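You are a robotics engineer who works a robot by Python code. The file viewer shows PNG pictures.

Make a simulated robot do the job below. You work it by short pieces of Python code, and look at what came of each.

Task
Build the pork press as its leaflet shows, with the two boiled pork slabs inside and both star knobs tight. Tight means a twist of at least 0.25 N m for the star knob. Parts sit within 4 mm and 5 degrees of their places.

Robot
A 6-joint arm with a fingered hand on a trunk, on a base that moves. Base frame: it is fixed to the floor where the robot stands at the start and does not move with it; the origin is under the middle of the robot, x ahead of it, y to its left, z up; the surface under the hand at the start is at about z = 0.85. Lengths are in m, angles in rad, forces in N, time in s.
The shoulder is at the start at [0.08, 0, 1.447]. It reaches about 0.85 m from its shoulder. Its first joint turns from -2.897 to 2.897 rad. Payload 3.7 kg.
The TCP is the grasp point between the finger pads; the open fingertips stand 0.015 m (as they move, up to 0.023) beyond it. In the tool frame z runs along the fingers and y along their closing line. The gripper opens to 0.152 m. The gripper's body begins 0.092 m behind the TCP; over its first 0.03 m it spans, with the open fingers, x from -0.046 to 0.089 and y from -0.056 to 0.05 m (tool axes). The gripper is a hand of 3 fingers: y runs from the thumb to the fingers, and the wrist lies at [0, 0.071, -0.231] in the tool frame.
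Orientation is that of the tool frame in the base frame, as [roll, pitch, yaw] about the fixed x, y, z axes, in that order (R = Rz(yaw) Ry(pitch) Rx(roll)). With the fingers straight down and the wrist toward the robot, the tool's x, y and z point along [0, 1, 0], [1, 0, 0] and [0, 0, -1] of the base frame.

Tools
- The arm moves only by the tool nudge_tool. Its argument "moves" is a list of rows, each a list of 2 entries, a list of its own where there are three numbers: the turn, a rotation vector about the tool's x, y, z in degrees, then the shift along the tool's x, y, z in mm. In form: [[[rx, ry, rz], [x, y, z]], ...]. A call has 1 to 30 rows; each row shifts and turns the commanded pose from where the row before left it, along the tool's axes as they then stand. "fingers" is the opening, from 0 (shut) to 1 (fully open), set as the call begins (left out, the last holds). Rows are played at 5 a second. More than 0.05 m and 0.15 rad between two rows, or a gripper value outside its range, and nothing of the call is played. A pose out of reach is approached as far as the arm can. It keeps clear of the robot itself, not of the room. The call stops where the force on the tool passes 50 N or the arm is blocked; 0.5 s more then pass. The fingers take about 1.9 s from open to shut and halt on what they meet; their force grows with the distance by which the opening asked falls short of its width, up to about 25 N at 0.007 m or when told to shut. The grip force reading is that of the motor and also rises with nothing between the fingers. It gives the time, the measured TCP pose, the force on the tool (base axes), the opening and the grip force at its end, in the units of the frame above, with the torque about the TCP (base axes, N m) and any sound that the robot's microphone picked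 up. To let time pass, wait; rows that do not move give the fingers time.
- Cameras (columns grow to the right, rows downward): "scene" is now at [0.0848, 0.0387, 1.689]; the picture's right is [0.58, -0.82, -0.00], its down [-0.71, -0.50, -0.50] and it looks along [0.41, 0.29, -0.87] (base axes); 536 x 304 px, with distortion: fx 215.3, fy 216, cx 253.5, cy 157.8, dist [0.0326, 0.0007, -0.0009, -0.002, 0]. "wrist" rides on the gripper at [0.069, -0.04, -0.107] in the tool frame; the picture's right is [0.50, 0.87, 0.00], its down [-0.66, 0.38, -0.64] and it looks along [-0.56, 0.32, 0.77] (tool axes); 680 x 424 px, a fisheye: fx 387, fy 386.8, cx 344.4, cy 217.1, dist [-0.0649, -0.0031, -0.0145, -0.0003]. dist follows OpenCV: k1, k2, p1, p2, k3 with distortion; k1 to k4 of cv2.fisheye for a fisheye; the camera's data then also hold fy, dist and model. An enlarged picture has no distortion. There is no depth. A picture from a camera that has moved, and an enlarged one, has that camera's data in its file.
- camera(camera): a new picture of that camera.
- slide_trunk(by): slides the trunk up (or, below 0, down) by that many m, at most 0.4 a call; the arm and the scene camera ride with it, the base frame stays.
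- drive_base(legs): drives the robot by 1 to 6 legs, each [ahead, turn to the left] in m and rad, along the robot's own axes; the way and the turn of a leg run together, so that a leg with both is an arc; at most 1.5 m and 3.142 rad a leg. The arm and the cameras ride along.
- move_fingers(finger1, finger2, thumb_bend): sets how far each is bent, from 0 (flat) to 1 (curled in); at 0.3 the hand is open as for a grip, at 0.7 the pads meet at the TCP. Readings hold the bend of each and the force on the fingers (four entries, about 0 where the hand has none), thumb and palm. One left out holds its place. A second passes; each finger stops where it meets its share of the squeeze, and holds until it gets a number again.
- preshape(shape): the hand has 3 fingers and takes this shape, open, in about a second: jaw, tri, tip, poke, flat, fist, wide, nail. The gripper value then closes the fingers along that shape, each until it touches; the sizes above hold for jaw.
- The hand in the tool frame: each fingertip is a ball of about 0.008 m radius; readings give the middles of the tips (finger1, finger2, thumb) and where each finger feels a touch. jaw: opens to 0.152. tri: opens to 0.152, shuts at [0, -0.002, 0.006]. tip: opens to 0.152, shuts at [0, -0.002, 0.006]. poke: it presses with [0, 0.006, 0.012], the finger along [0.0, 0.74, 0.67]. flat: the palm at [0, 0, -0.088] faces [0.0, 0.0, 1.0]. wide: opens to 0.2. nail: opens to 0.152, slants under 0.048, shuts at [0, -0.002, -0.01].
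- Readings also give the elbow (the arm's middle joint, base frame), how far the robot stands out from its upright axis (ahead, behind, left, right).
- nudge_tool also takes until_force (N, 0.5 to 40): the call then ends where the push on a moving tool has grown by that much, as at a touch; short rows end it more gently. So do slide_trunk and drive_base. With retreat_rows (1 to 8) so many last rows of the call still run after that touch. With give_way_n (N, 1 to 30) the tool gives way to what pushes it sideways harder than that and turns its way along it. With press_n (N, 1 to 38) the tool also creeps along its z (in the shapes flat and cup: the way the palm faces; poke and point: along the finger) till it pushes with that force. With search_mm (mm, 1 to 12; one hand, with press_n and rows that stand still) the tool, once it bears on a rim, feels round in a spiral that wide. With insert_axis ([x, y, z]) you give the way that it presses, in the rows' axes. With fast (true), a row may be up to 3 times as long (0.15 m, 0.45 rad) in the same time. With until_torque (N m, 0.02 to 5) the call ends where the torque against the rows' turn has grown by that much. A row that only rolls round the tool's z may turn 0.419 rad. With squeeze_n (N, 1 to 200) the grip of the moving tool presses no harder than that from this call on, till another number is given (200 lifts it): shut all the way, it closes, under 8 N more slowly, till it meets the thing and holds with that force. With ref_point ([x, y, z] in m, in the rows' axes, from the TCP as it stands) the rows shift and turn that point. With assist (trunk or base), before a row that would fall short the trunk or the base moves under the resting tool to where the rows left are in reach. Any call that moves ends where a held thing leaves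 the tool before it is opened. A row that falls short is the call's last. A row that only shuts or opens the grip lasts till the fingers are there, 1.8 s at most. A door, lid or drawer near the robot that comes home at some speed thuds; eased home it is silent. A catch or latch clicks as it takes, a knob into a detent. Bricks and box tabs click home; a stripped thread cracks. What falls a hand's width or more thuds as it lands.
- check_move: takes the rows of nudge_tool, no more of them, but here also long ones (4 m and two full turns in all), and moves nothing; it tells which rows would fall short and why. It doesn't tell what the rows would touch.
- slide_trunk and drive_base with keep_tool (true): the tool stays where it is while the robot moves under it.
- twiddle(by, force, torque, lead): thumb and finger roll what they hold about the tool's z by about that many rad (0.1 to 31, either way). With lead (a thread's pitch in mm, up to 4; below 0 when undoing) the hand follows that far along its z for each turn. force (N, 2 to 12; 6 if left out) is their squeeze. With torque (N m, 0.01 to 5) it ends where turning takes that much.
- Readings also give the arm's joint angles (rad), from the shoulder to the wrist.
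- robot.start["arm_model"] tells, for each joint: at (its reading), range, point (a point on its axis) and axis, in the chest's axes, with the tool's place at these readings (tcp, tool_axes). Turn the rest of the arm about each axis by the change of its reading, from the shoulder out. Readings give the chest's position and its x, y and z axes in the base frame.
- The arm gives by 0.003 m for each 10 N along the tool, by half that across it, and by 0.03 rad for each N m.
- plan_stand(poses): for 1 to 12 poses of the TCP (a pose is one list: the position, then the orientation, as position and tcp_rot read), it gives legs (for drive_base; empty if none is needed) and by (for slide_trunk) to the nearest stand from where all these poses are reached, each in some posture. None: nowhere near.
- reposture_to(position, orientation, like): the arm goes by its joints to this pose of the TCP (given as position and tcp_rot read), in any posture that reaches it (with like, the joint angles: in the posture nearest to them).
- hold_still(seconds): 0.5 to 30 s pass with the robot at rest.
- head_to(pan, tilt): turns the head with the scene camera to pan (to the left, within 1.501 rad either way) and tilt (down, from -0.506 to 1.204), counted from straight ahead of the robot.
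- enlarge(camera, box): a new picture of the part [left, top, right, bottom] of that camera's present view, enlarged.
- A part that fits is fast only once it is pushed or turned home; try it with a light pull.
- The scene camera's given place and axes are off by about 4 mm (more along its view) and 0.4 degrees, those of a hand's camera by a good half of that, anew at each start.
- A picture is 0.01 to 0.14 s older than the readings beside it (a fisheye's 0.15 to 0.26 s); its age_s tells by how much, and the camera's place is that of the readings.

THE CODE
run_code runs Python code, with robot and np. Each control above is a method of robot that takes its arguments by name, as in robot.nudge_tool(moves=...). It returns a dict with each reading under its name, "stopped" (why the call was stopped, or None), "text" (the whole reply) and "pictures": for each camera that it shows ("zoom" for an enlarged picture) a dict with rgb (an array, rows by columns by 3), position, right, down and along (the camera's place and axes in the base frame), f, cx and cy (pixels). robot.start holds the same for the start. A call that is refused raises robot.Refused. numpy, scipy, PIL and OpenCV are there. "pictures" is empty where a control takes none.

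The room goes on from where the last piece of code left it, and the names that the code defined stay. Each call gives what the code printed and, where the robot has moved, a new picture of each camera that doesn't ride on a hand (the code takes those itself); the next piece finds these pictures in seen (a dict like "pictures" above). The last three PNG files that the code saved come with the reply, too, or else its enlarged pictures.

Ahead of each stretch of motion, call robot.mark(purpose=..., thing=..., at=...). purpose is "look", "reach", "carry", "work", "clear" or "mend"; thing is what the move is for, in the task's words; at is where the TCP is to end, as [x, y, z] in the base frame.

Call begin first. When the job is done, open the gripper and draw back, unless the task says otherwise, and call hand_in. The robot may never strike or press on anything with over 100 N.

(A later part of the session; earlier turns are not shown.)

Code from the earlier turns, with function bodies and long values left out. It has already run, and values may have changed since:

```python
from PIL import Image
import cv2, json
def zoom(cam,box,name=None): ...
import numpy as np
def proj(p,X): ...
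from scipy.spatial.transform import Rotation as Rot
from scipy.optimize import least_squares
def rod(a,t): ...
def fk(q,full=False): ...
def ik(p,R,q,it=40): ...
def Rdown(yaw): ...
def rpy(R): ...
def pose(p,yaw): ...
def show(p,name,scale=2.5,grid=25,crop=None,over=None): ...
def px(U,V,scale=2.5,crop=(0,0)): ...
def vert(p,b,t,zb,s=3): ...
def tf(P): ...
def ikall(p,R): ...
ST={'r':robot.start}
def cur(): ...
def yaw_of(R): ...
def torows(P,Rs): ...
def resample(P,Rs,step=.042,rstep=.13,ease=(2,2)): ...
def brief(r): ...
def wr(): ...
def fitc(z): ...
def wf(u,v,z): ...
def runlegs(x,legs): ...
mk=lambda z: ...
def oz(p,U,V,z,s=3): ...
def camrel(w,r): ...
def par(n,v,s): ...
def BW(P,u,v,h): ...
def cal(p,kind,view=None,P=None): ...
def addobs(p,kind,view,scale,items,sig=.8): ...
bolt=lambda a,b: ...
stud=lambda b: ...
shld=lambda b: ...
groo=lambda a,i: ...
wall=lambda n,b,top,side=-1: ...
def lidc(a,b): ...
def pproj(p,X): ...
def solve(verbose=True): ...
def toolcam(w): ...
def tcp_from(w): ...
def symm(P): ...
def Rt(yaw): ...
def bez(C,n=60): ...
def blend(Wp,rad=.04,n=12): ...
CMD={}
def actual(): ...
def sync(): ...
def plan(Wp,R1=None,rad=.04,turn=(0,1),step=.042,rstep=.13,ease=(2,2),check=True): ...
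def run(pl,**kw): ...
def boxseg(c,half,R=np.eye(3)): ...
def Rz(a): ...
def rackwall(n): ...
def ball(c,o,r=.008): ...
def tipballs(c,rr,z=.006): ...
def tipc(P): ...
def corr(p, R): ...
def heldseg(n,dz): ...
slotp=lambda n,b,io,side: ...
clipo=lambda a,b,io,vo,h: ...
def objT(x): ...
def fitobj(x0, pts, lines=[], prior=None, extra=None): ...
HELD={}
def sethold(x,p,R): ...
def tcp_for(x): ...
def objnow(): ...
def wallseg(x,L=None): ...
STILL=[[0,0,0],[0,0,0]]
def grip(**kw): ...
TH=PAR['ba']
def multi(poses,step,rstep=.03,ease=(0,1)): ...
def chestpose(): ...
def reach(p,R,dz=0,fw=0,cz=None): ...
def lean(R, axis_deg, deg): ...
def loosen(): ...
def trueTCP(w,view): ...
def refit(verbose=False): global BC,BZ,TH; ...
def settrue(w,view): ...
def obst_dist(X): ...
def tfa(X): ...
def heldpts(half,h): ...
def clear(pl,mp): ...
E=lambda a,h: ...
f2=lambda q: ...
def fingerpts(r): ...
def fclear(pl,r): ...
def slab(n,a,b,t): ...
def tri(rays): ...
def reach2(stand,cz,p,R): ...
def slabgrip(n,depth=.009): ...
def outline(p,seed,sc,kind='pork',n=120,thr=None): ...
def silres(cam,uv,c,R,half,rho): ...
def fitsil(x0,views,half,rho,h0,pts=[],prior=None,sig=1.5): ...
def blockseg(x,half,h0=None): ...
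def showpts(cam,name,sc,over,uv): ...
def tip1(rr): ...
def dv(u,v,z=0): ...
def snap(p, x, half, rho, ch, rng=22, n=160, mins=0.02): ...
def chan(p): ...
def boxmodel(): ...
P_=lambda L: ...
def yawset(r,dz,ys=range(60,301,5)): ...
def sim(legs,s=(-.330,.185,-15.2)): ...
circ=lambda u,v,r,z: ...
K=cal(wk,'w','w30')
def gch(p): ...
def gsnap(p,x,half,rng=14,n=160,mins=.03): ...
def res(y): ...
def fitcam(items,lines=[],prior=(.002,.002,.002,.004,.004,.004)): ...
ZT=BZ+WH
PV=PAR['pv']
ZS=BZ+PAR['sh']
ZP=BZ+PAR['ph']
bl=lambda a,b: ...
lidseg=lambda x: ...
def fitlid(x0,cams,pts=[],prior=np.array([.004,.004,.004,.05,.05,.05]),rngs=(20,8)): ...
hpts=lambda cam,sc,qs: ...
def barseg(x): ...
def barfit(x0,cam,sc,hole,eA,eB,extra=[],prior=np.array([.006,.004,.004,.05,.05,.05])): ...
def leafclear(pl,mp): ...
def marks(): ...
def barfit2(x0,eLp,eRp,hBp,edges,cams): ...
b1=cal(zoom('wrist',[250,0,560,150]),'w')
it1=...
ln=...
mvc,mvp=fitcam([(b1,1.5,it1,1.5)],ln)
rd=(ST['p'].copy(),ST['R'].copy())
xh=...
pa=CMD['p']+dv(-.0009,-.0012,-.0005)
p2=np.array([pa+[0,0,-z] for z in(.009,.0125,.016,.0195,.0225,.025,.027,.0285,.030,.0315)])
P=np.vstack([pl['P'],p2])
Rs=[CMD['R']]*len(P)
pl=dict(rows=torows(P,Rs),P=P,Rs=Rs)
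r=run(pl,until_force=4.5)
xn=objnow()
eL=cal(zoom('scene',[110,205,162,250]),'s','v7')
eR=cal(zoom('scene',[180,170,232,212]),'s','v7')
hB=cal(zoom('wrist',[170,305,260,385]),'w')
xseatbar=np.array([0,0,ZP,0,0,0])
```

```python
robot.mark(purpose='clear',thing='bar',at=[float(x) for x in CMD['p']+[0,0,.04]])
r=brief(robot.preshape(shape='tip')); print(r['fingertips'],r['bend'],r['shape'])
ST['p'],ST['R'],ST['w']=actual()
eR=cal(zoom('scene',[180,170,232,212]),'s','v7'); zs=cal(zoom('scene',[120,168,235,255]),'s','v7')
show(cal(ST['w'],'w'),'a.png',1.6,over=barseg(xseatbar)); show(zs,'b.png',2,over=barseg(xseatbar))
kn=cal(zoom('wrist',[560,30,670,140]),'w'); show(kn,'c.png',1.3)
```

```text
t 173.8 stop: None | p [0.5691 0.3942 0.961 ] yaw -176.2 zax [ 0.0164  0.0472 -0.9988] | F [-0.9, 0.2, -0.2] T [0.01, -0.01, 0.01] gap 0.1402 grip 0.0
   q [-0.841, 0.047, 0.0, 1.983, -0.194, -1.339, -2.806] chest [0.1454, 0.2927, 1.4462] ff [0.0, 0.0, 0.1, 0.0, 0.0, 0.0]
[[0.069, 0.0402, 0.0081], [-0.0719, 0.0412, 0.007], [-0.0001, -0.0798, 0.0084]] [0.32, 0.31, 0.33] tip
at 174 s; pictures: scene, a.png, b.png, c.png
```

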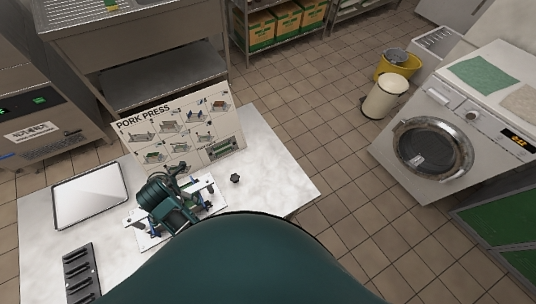

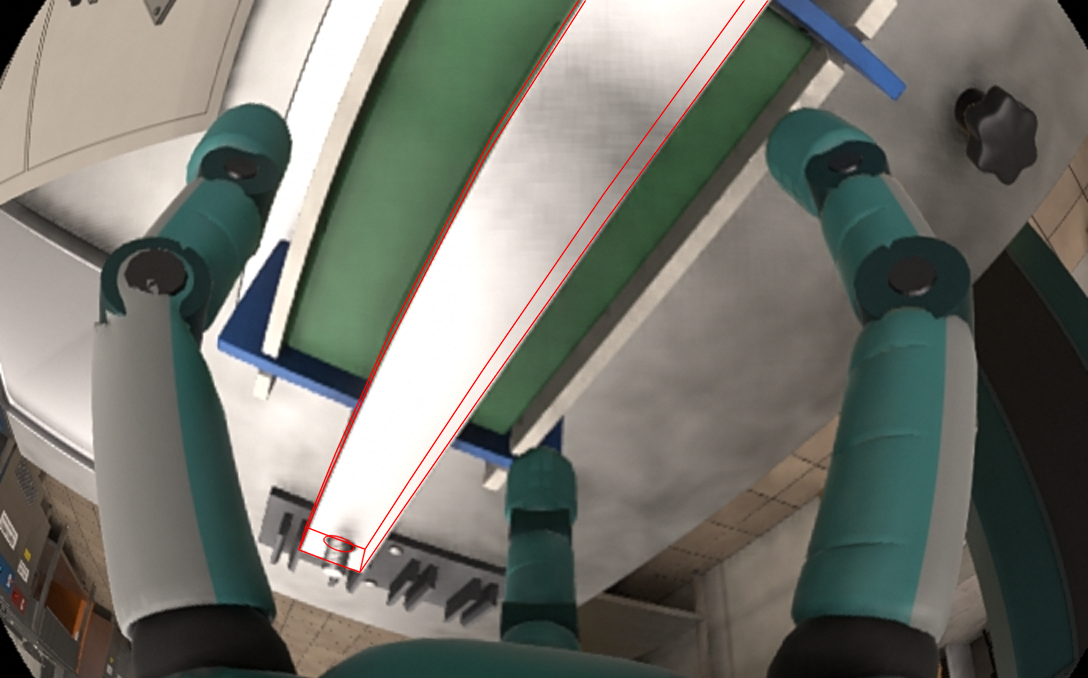

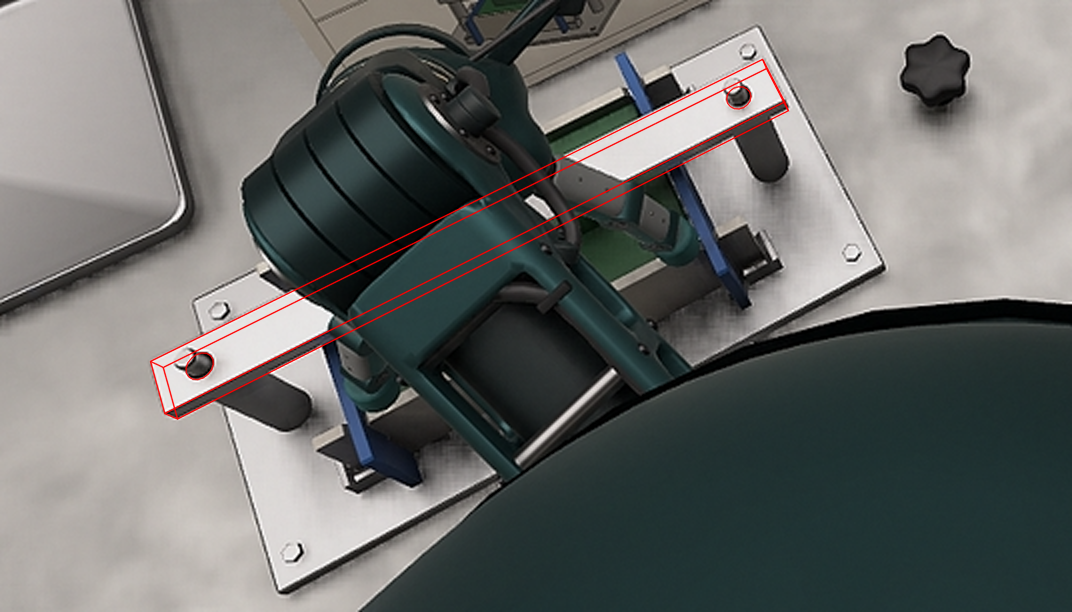

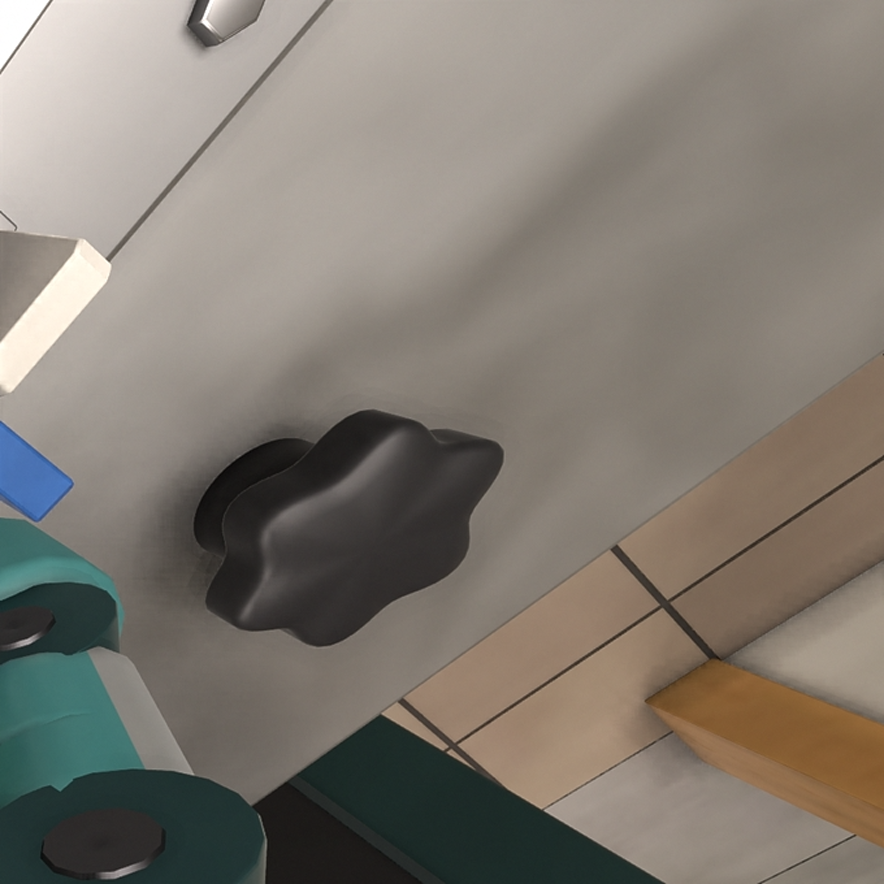

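```python
def darkout(p,seed,sc,thr=None,n=140,drop=None):
    g=cv2.GaussianBlur(np.asarray(p['rgb']).astype(np.float32),(0,0),.6); im=g; g=g.mean(2); u,v=px(*seed,sc)
    m=((g<thr)&~((im[...,1]>im[...,0]*1.2)&(im[...,1]-im[...,0]>8))).astype(np.uint8); m=cv2.morphologyEx(m,cv2.MORPH_OPEN,np.ones((3,3),np.uint8))
    _,lab=cv2.connectedComponents(m); 
    ys,xs_=np.nonzero(m); i=np.argmin((xs_-u)**2+(ys-v)**2); m=(lab==lab[ys[i],xs_[i]]).astype(np.uint8)
    cs,_=cv2.findContours(m,cv2.RETR_EXTERNAL,cv2.CHAIN_APPROX_NONE); c=max(cs,key=len)[:,0,:]
    m=cv2.drawContours(np.zeros_like(m),[c],-1,1,-1)
    mb=cv2.GaussianBlur(m.astype(np.float32),(0,0),2); gy,gx=np.gradient(mb); out=[]; H,W_=m.shape
    from scipy.ndimage import map_coordinates
    for x,y in c:
        d=-np.array([gx[y,x],gy[y,x]]); nd=np.linalg.norm(d)
        if nd<1e-3 or min(x,y)<7 or x>W_-8 or y>H-8: continue
        d/=nd; s=np.arange(-4,4.01,.25); P=np.array([x,y])+s[:,None]*d; val=map_coordinates(g,P[:,::-1].T,order=1)
        col=im[int(P[-1,1]),int(P[-1,0])]
        if col[1]>col[0]*1.2: continue
        dd=val[6:]-val[:-6]; i=dd.argmax()
        if dd[i]>18: out.append(P[i+3])
    out=np.array(out); return out[np.linspace(0,len(out)-1,min(n,len(out))).astype(int)]
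def knobres(cam,uv,c,R,S):
    # c: bottom centre (world), R: axes; S: R0,A,z1,z2,Rs,ch
    d=np.c_[(uv[:,0]-cam['cx'])/cam['f'],(uv[:,1]-cam['cy'])/cam['f'],np.ones(len(uv))]@np.array([cam['right'],cam['down'],cam['along']])
    o=R.T@(np.array(cam['position'])-c); d=d@R
    zs_=np.r_[np.linspace(0,S[2],8),np.linspace(S[2],S[3],26)]
    t=(zs_[None]-o[2])/d[:,2:3]; X=o[0]+t*d[:,0:1]; Y=o[1]+t*d[:,1:2]; rr=np.hypot(X,Y); th=np.arctan2(Y,X)
    top=np.clip((zs_-(S[3]-S[5]))/S[5],0,1)
    rho=S[0]+S[1]*np.cos(6*th)-S[5]*(1-np.sqrt(1-top**2*.999))
    rho[:,:8]=S[4]
    return (rr-rho).min(1)*cam['f']/np.linalg.norm(o)*.8
def knobseg(x,S):
    c,R=objT(np.array(x,float)); t=np.linspace(0,2*np.pi,73); rho=S[0]+S[1]*np.cos(6*t)
    return [c+np.c_[r_*np.cos(t),r_*np.sin(t),np.full(73,z)]@R.T for r_,z in((rho,S[2]),(rho,S[3]-S[5]*.5),(S[4]+0*t,0))]
KV={'far':[(eR,darkout(eR,(1050,120),2.2,105)),(K,darkout(K,(216,300),1.6,100))],'near':[(K,darkout(K,(897,370),1.6,105)),(kn,darkout(kn,(350,520),1.3,80))]}
def res(y):
    out=[]
    for k,n in enumerate(('far','near')):
        c,R=objT(np.array([y[3*k],y[3*k+1],.8505,0,0,y[3*k+2]]))
        for cam,uv in KV[n]: out.append(knobres(cam,uv,c,R,y[6:]))
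    return np.concatenate(out+[[(y[11]-.002)/.0005]])
best=None
for a in(0,.35,.7):
  for b in(0,.35,.7):
    s=least_squares(res,[-.004,-.237,a,-.155,-.116,b,.019,.002,.016,.028,.01,.002],x_scale=[1e-3,1e-3,.1]*2+[1e-3]*6,loss='soft_l1',max_nfev=40)
    if best is None or s.cost<best.cost: best=s
y=best.x; print(y,np.degrees(y[[2,5]])%60,np.sqrt((res(y)**2).mean())); KS=y[6:]
xkf=np.array([y[0],y[1],.8505,0,0,y[2]]); xkn=np.array([y[3],y[4],.8505,0,0,y[5]])
def shw(cam,uv,name,sc,ov):
    M=show(cam,name,sc,over=ov)
    for u,v in uv: cv2.circle(M,(int((u+.5)*sc),int((v+.5)*sc)),1,(0,255,0),-1)
    Image.fromarray(M).save(name)
shw(K,np.vstack([KV['far'][1][1],KV['near'][0][1]]),'a.png',1.6,knobseg(xkf,KS)+knobseg(xkn,KS)); shw(kn,KV['near'][1][1],'b.png',1.3,knobseg(xkn,KS)); shw(eR,KV['far'][0][1],'c.png',2.2,knobseg(xkf,KS))
```

```text
[-0.0012 -0.2435  0.3958 -0.1532 -0.1192  0.3161  0.0188  0.002   0.0202  0.0312  0.0114  0.002 ] [22.6779 18.1099] 0.43405631862019395
at 174 s; pictures: a.png, b.png, c.png
```

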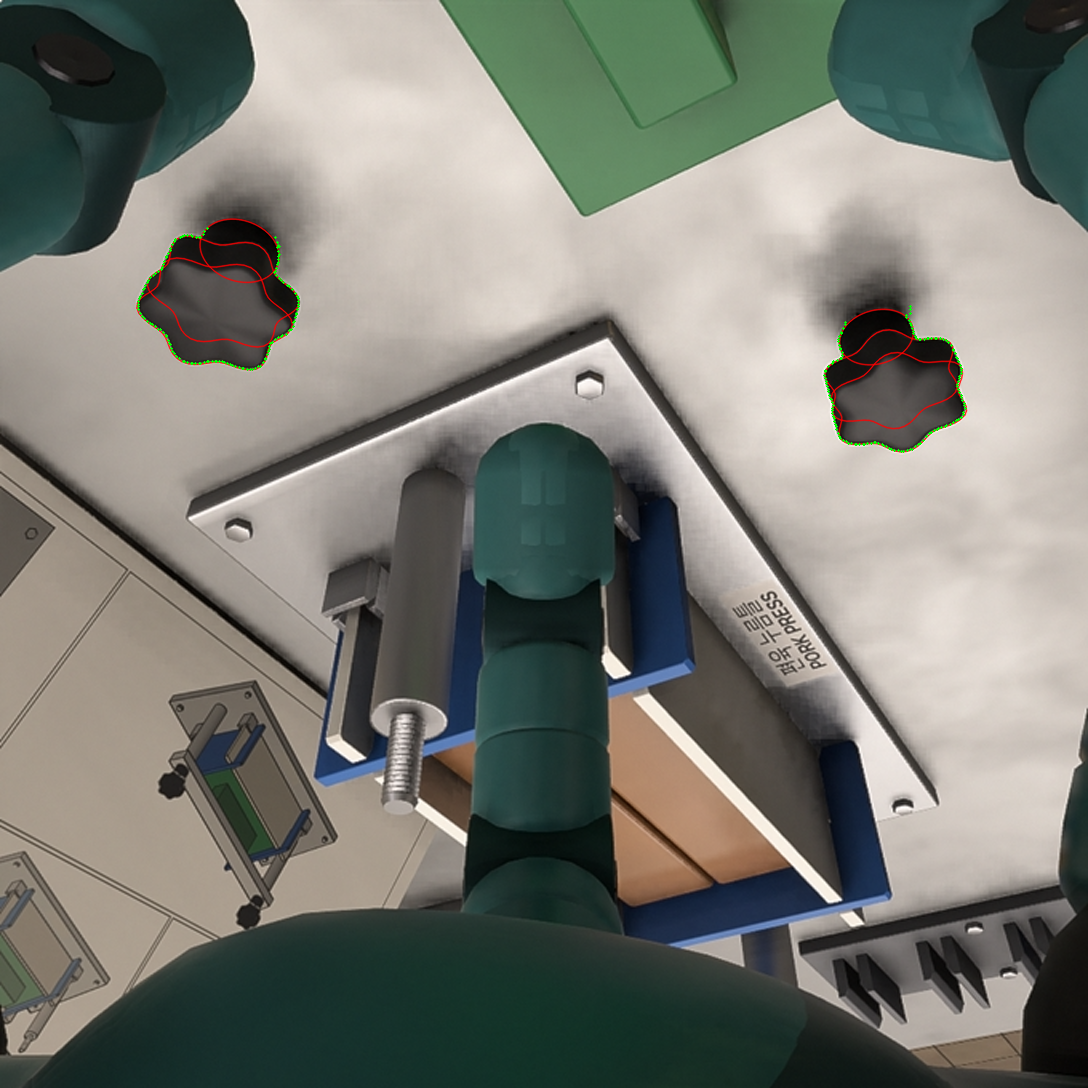

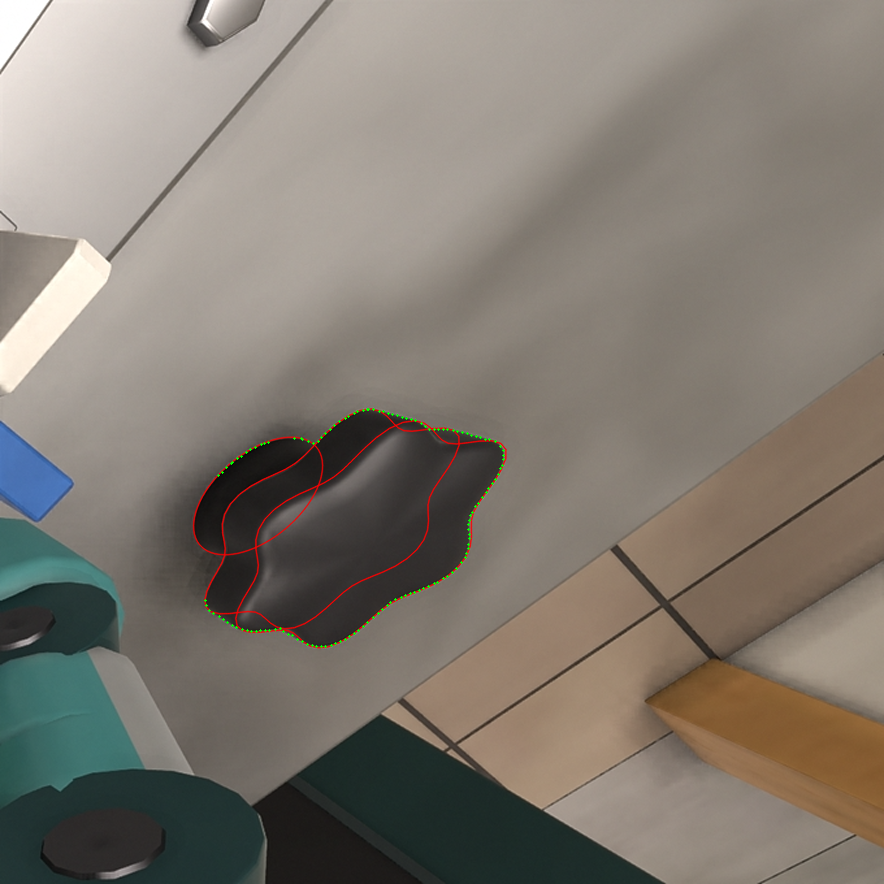

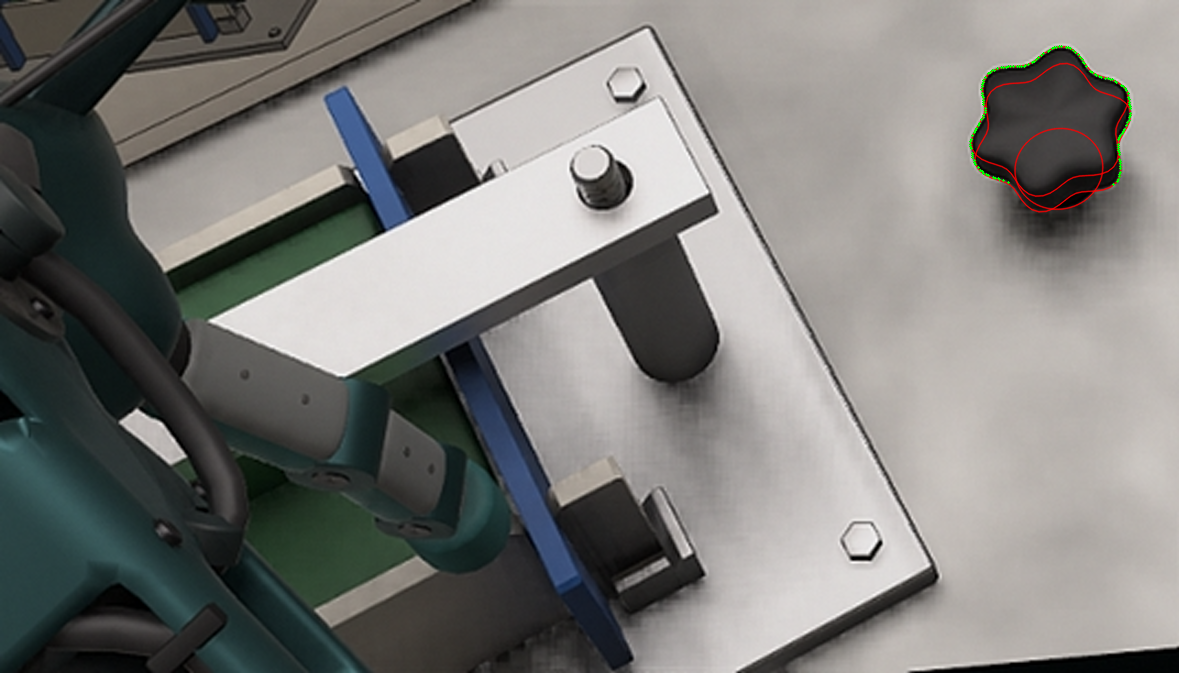

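```python
pg=wf(xkn[0],xkn[1],.8815)
for yw in(108,160,165,168):
    print(yw,[reach(wf(xkn[0],xkn[1],z),Rt(yw)) for z in(.88,.95,1.0)])
for yw in(110,120,130,195,200,203): print('L',yw,[reach(wf(0,PV,z),Rt(yw)) for z in(.985,1.015)])
pl=plan([CMD['p']+[0,0,.04],wf(xkn[0],xkn[1],.99),pg],Rt(166),rad=[.03,.06],turn=(.1,.6),step=.036,ease=(2,3))
print(fclear(pl,.06))
```

```text
108 [array([-0.82, -0.27,  0.  ,  1.99, -0.7 , -1.67, -1.67]), array([-0.82, -0.24,  0.  ,  2.23, -0.74, -1.88, -1.86]), None]
160 [array([-0.64, -0.43,  0.  ,  2.09, -0.34, -1.05, -2.6 ]), array([-0.64, -0.41,  0.  ,  2.35, -0.3 , -1.31, -2.69]), array([-0.64, -0.35,  0.  ,  2.51, -0.29, -1.52, -2.76])]
165 [array([-0.6 , -0.44,  0.  ,  2.1 , -0.26, -1.01, -2.73]), array([-0.6 , -0.42,  0.  ,  2.35, -0.23, -1.27, -2.81]), array([-0.6 , -0.36,  0.  ,  2.52, -0.22, -1.49, -2.86])]
168 [array([-0.57, -0.44,  0.  ,  2.1 , -0.2 , -0.99, -2.82]), array([-0.57, -0.42,  0.  ,  2.35, -0.18, -1.26, -2.88]), array([-0.57, -0.36,  0.  ,  2.52, -0.17, -1.48, -2.92])]
L 110 [None, None]
L 120 [array([-1.26,  0.52,  0.  ,  1.37, -0.74, -1.96, -1.61]), None]
L 130 [array([-1.27,  0.48,  0.  ,  1.44, -0.74, -1.87, -1.76]), array([-1.27,  0.5 ,  0.  ,  1.51, -0.76, -1.94, -1.83])]
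L 195 [array([-1.17,  0.29,  0.  ,  1.74, -0.25, -1.38, -2.79]), array([-1.17,  0.33,  0.  ,  1.81, -0.25, -1.48, -2.81])]
L 200 [array([-1.15,  0.29,  0.  ,  1.75, -0.19, -1.36, -2.88]), array([-1.15,  0.32,  0.  ,  1.82, -0.18, -1.47, -2.9 ])]
L 203 [array([-1.14,  0.29,  0.  ,  1.75, -0.15, -1.36, -2.94]), array([-1.14,  0.32,  0.  ,  1.82, -0.15, -1.46, -2.95])]
11 rows: would fall short: row 8, 9, 10, 11 (row 8: the arm would meet the robot's body; short by 0.021 m and 0.0 rad; no clear posture reaches the last pose from here; it does with the base 0.1 m ahead and 0.0 to the left; it does with the tool turned by [-0.209, -0.157, 0.0] rad about the base axes; with assist the robot looks for a place from which the rows are in reach)
[0.066 0.069 0.074 0.082 0.063 0.05  0.056 0.066 0.063 0.058 0.058 0.058]
at 174 s; pictures: scene
```

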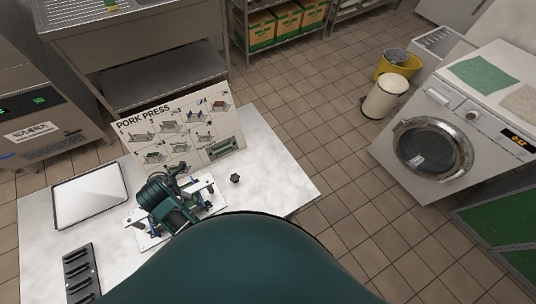

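```python
pl=plan([CMD['p']+[0,0,.04],wf(xkn[0],xkn[1],.99),pg],Rt(108.1),rad=[.03,.06],turn=(.08,.78),step=.036,ease=(2,3))
print(fclear(pl,.06)); print([(tf(p).round(3).tolist(),round(yaw_of(R)-np.degrees(TH))) for p,R in zip(pl['P'],pl['Rs'])])
```

```text
15 rows: every row is in reach
[0.066 0.069 0.076 0.084 0.072 0.053 0.041 0.042 0.056 0.076 0.094 0.108 0.105 0.104 0.104 0.104]
[([-0.012, -0.007, 0.961], -181), ([-0.012, -0.007, 0.972], -181), ([-0.016, -0.01, 0.99], -183), ([-0.03, -0.021, 0.999], 170), ([-0.046, -0.034, 0.998], 162), ([-0.063, -0.047, 0.997], 155), ([-0.079, -0.06, 0.996], 148), ([-0.095, -0.073, 0.994], 141), ([-0.112, -0.086, 0.993], 134), ([-0.127, -0.099, 0.988], 127), ([-0.141, -0.109, 0.977], 120), ([-0.149, -0.116, 0.959], 113), ([-0.153, -0.119, 0.933], 108), ([-0.153, -0.119, 0.907], 108), ([-0.153, -0.119, 0.89], 108), ([-0.153, -0.119, 0.882], 108)]
at 174 s; pictures: scene
```

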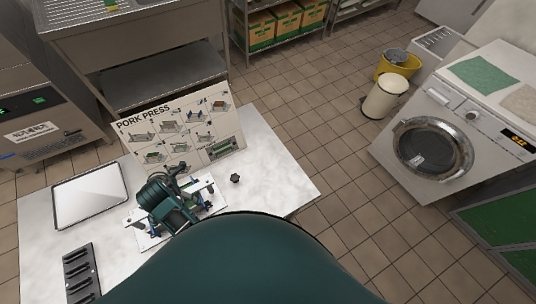

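```python
robot.mark(purpose='reach',thing='first star knob',at=[float(x) for x in pg])
r=run(pl,fingers=0.42); print(r['fingertips'],r['shape'])
k1=cal(zoom('wrist',[230,70,450,290]),'w')
show(k1,'a.png',1.5,over=knobseg(xkn,KS))
```

```text
t 177.4 stop: None | p [0.4369 0.2693 0.8812] yaw 112.9 zax [ 0.0022 -0.0052 -1.    ] | F [-0.1, -0.5, 0.7] T [0.0, -0.02, -0.02] gap 0.0632 grip 0.1
   q [-0.815, -0.274, 0.0, 1.997, -0.709, -1.676, -1.682] chest [0.1454, 0.2927, 1.4462] ff [0.0, 0.1, 0.1, 0.0, 0.0, 0.0]
    joints allow a turn about the tool's z of: [0.524, -0.698]
   true uvz [-0.1527 -0.1199  0.8819] yaw 108.08 | minus cmd mm [ 0.5166 -0.6796  0.4313] deg [-0.27 -0.27 -0.02]
[[0.0353, 0.02, 0.0058], [-0.0348, 0.0202, 0.0061], [0.0003, -0.04, 0.0061]] tip
at 177 s; pictures: scene, a.png
```

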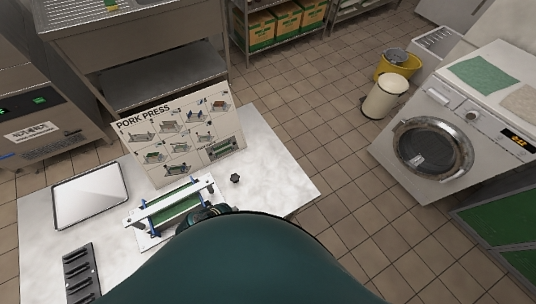

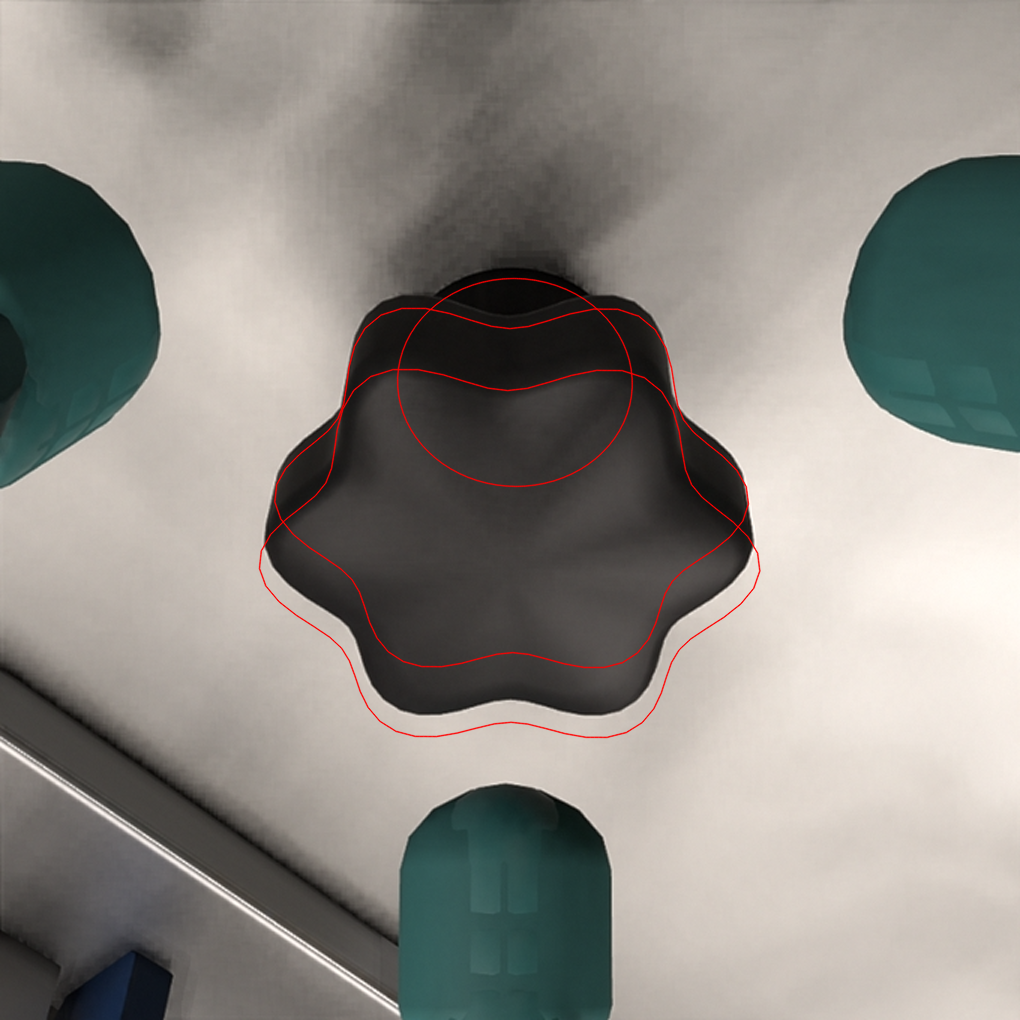

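```python
def knobfit(x0,views,prior,S=None):
    S=KS if S is None else S
    def ex(x):
        c,R=objT(x); return np.concatenate([knobres(cam,uv,c,R,S) for cam,uv in views])
    return fitobj(x0,[],prior=np.array(prior),extra=ex)
uvk=darkout(k1,(510,520),1.5,105,n=200)
# refine the shape with this close view too (own pose offset)
def res(y):
    out=[]
    for k,n in enumerate(('far','near')):
        c,R=objT(np.array([y[3*k],y[3*k+1],.8505,0,0,y[3*k+2]]))
        for cam,uv in KV[n]: out.append(knobres(cam,uv,c,R,y[6:12]))
    out.append(knobres(k1,uvk,c+y[12:15],R,y[6:12])*.5)
    return np.concatenate(out+[[(y[11]-.002)/.0005],y[12:15]/.001])
s=least_squares(res,np.r_[y[:12],0,0,0],x_scale=[1e-3,1e-3,.1]*2+[1e-3]*9,loss='soft_l1'); y=s.x; print(y,np.sqrt((res(y)**2).mean())); KS=y[6:12]
xk=knobfit(xkn,[(k1,uvk)],[.003,.003,.003,.004,.004,.1])
shw(k1,uvk,'a.png',1.5,knobseg(xk,KS)); print('TCP - knob bottom',tf(ST['p'])-xk[:3])
```

```text
[-0.0012 -0.2435  0.3958 -0.1532 -0.1192  0.3181  0.0188  0.002   0.0203  0.0314  0.0114  0.0022  0.0005  0.0004 -0.0035] 0.4036609381143888
pos [-0.1526 -0.1188  0.8469] +- [0.0001 0.0001 0.0001] rot deg [ 0.03 -0.09 18.26] +- [0.17 0.17 0.12] rest [] rms 0.32 max 1.2
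TCP - knob bottom [-0.    -0.001  0.035]
at 177 s; pictures: a.png
```

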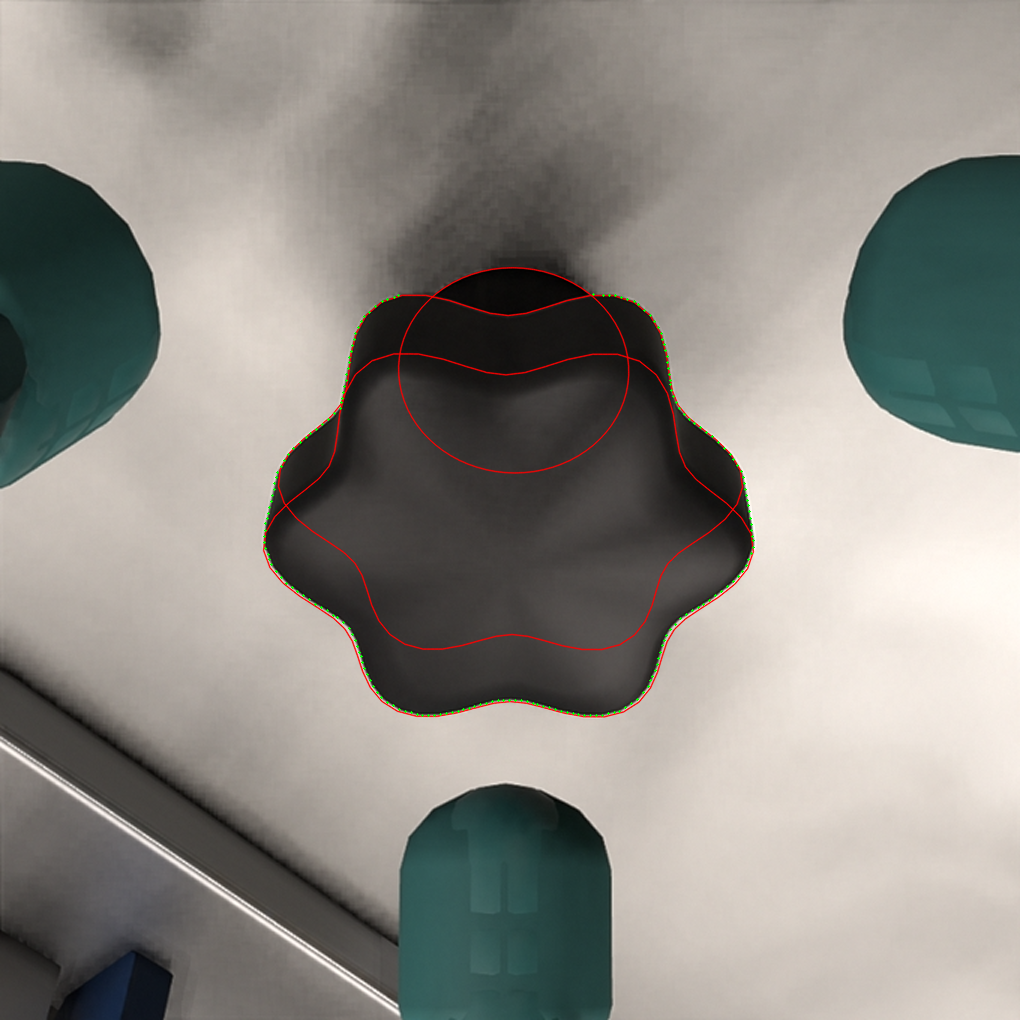

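```python
pl=multi([(CMD['p']+dv(0,.0004,-.0033),CMD['R'])],.002,ease=(0,0)); pl['rows']+=[STILL]*3
r=run(pl,fingers=0.0,squeeze_n=10); print(r['fingertips'])
r=brief(robot.hold_still(seconds=0.6)); print(r['fingertips'],r['bend'])
ST['p'],ST['R'],ST['w']=actual()
k1=cal(zoom('wrist',[230,70,450,290]),'w')
uvk=darkout(k1,(510,520),1.5,105,n=200)
xk=knobfit(xk,[(k1,uvk)],[.003,.003,.003,.05,.05,.1])
shw(k1,uvk,'a.png',1.5,knobseg(xk,KS)); print('TCP - knob bottom',tf(ST['p'])-xk[:3])
```

```text
t 178.9 stop: None | p [0.4359 0.2722 0.8805] yaw 112.9 zax [ 0.0039 -0.0066 -1.    ] | F [0.2, -0.7, -0.8] T [-0.01, -0.02, 0.04] gap 0.0357 grip 9.7
   q [-0.82, -0.274, 0.0, 1.99, -0.709, -1.672, -1.674] chest [0.1454, 0.2933, 1.445] ff [2.1, 2.2, 0.0, 0.0, 1.7, 0.0]
    mean force: [0.28, 0.01, 0.06] | touch: [[0.0172, 0.0121, 0.006], [-0.0174, 0.0117, 0.0056], [-0.0003, -0.0194, 0.0062]] | joints allow a turn about the tool's z of: [0.524, -0.698]
   true uvz [-0.1512 -0.118   0.8807] yaw 107.99 | minus cmd mm [2.037  0.8071 2.5026] deg [-0.28 -0.25 -0.11]
[[0.0239, 0.0144, 0.0058], [-0.0244, 0.0139, 0.0067], [0.0, -0.0267, 0.0064]]
t 179.5 stop: None | p [0.4359 0.2721 0.8802] yaw 112.9 zax [ 0.0039 -0.0066 -1.    ] | F [0.3, 0.0, -0.5] T [0.03, -0.02, -0.02] gap 0.0363 grip 9.9
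   q [-0.82, -0.274, 0.0, 1.988, -0.709, -1.67, -1.674] chest [0.1455, 0.2933, 1.445] ff [7.8, 7.8, 0.0, 0.1, 7.9, 0.0]
    mean force: [-0.37, 0.13, -0.36] | touch: [[0.0179, 0.0125, 0.0062], [-0.0181, 0.0128, 0.0063], [0.0002, -0.0185, 0.0058]]
[[0.0227, 0.0127, 0.0055], [-0.0225, 0.0146, 0.0064], [0.0003, -0.0233, 0.0062]] [0.6, 0.6, 0.61]
pos [-0.1522 -0.1163  0.8527] +- [0.0001 0.0001 0.0001] rot deg [-0.45  0.4  18.43] +- [0.23 0.2  0.13] rest [] rms 0.43 max 2.8
TCP - knob bottom [ 0.0012 -0.0018  0.0277]
at 179 s; pictures: scene, a.png
```

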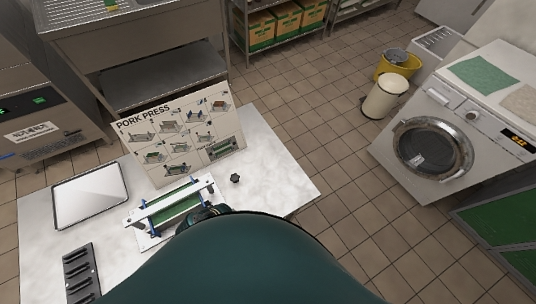

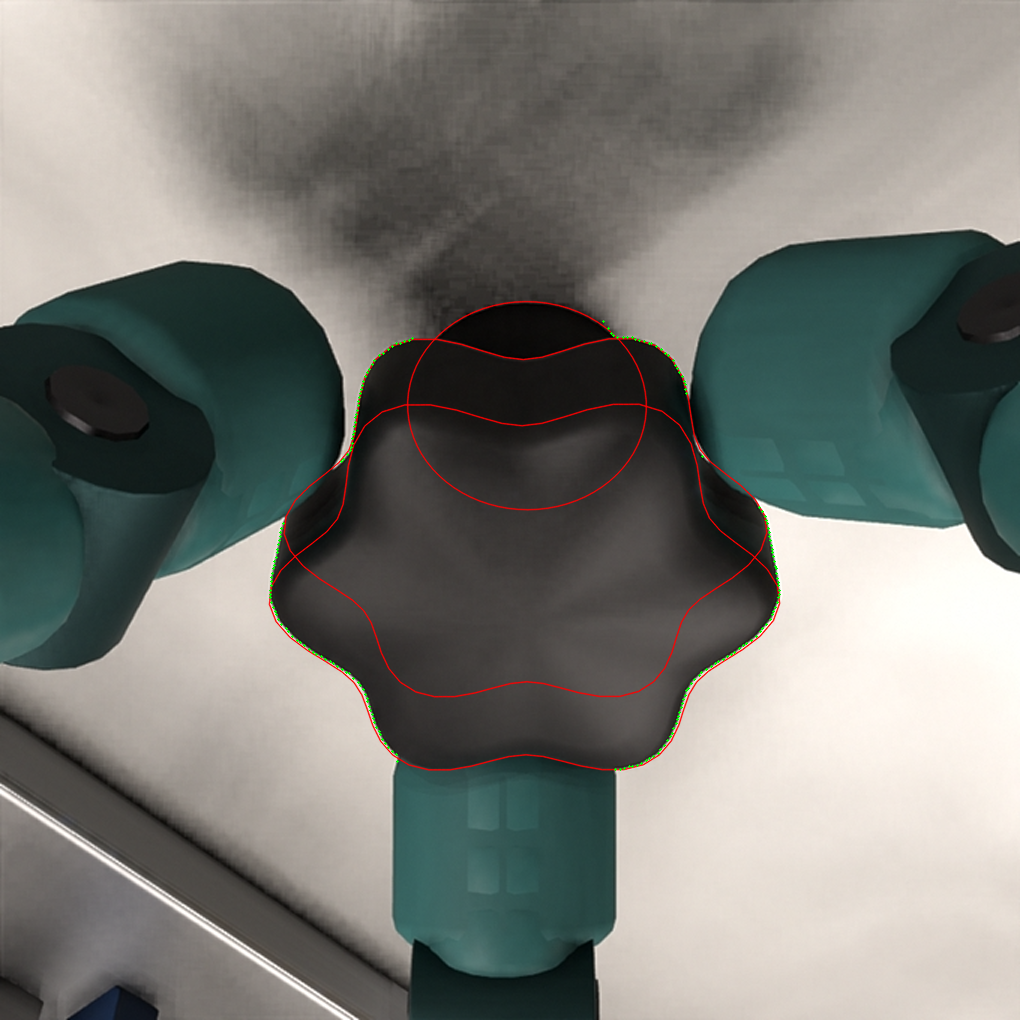

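```python
sethold(xk,ST['p'],ST['R']); print(HELD['c'],HELD['R'][:,2])
def knob_tcp(u,v,z,yaw):
    R=Rt(yaw); ax=R@HELD['R'][:,2]; R=Rot.align_vectors([[0,0,1]],[ax])[0].as_matrix()@R
    return wf(u,v,z)-R@HELD['c'],R
pT,RT=knob_tcp(0,PV,ZS+.008,199); print(tf(pT),RT[:,2])
pl=plan([CMD['p']+[0,0,.075],wf(-.07,.03,1.012),pT+[0,0,.012],pT],RT,rad=[.055,.07,.012],turn=(.06,.95),step=.038,ease=(2,2))
KP=np.array([[.0114*np.cos(t),.0114*np.sin(t),0] for t in np.linspace(0,6.28,12)])
print(clear(pl,KP)); print([(tf(p).round(3).tolist(),round(yaw_of(R)-np.degrees(TH))) for p,R in zip(pl['P'],pl['Rs'])])
```

```text
[0.0006 0.0022 0.0277] [-0.01    0.0005 -0.9999]
[0.002  0.1383 1.007 ] [-0.0045  0.0089 -0.9999]
16 rows: every row is in reach
[0.132 0.132 0.131 0.127 0.123 0.122 0.123 0.127 0.136 0.118 0.095 0.07  0.046 0.025 0.018 0.012]
[([-0.153, -0.119, 0.878], 108), ([-0.153, -0.119, 0.89], 108), ([-0.153, -0.118, 0.911], 111), ([-0.149, -0.112, 0.936], 118), ([-0.141, -0.097, 0.956], 125), ([-0.13, -0.078, 0.969], 132), ([-0.118, -0.056, 0.978], 139), ([-0.106, -0.035, 0.986], 146), ([-0.094, -0.013, 0.995], 153), ([-0.081, 0.009, 1.002], 160), ([-0.068, 0.031, 1.008], 167), ([-0.054, 0.053, 1.012], 174), ([-0.04, 0.075, 1.015], -179), ([-0.026, 0.096, 1.016], -171), ([-0.011, 0.118, 1.018], -164), ([-0.001, 0.134, 1.017], -161), ([0.002, 0.138, 1.007], -161)]
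at 179 s; pictures: scene
```

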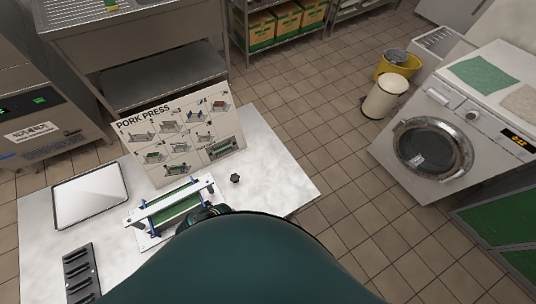

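```python
robot.mark(purpose='carry',thing='first star knob',at=[float(x) for x in pT-[0,0,.011]])
r=run(pl); print(r['fingertips']); xn=objnow()
k1=cal(zoom('wrist',[200,0,480,280]),'w'); k2=cal(zoom('wrist',[100,0,600,300]),'w')
eL=cal(zoom('scene',[110,200,162,245]),'s','v7')
def studseg(b):
    t=np.linspace(0,2*np.pi,25); return [np.array([wf(r_*np.cos(a),b*PV+r_*np.sin(a),z) for a in t]) for r_,z in((.004,ZS),(.005,ZS-.002),(.005,ZP+.012))]
show(k1,'a.png',1.5,over=knobseg(xn,KS)+studseg(1)+barseg(xseatbar)); show(k2,'b.png',1.5,over=boxmodel()+barseg(xseatbar)); show(eL,'c.png',2.2,over=knobseg(xn,KS))
```

```text
t 183.1 stop: None | p [0.5711 0.541  1.0073] yaw -156.1 zax [-0.0026  0.0043 -1.    ] | F [0.1, -0.7, 0.1] T [-0.01, -0.03, 0.04] gap 0.0364 grip 10.1
   q [-1.154, 0.318, 0.0, 1.799, -0.188, -1.442, -2.88] chest [0.1456, 0.2933, 1.445] ff [8.5, 8.3, 0.1, 0.0, 7.5, 0.1]
    touch: [[0.018, 0.0127, 0.0051], [-0.0178, 0.0134, 0.0058], [0.0003, -0.0178, 0.0064]] | joints allow a turn about the tool's z of: [1.222, 0.0]
   true uvz [0.0021 0.1393 1.007 ] yaw -160.82 | minus cmd mm [ 0.0812  1.0461 -0.0267] deg [-0.29 -0.09  0.18]
[[0.0227, 0.0127, 0.0055], [-0.0225, 0.0146, 0.0064], [0.0004, -0.0226, 0.006]]
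held at [0.0001 0.1381 0.9793] rot [ -0.26   0.24 109.62]
at 183 s; pictures: scene, a.png, b.png, c.png
```

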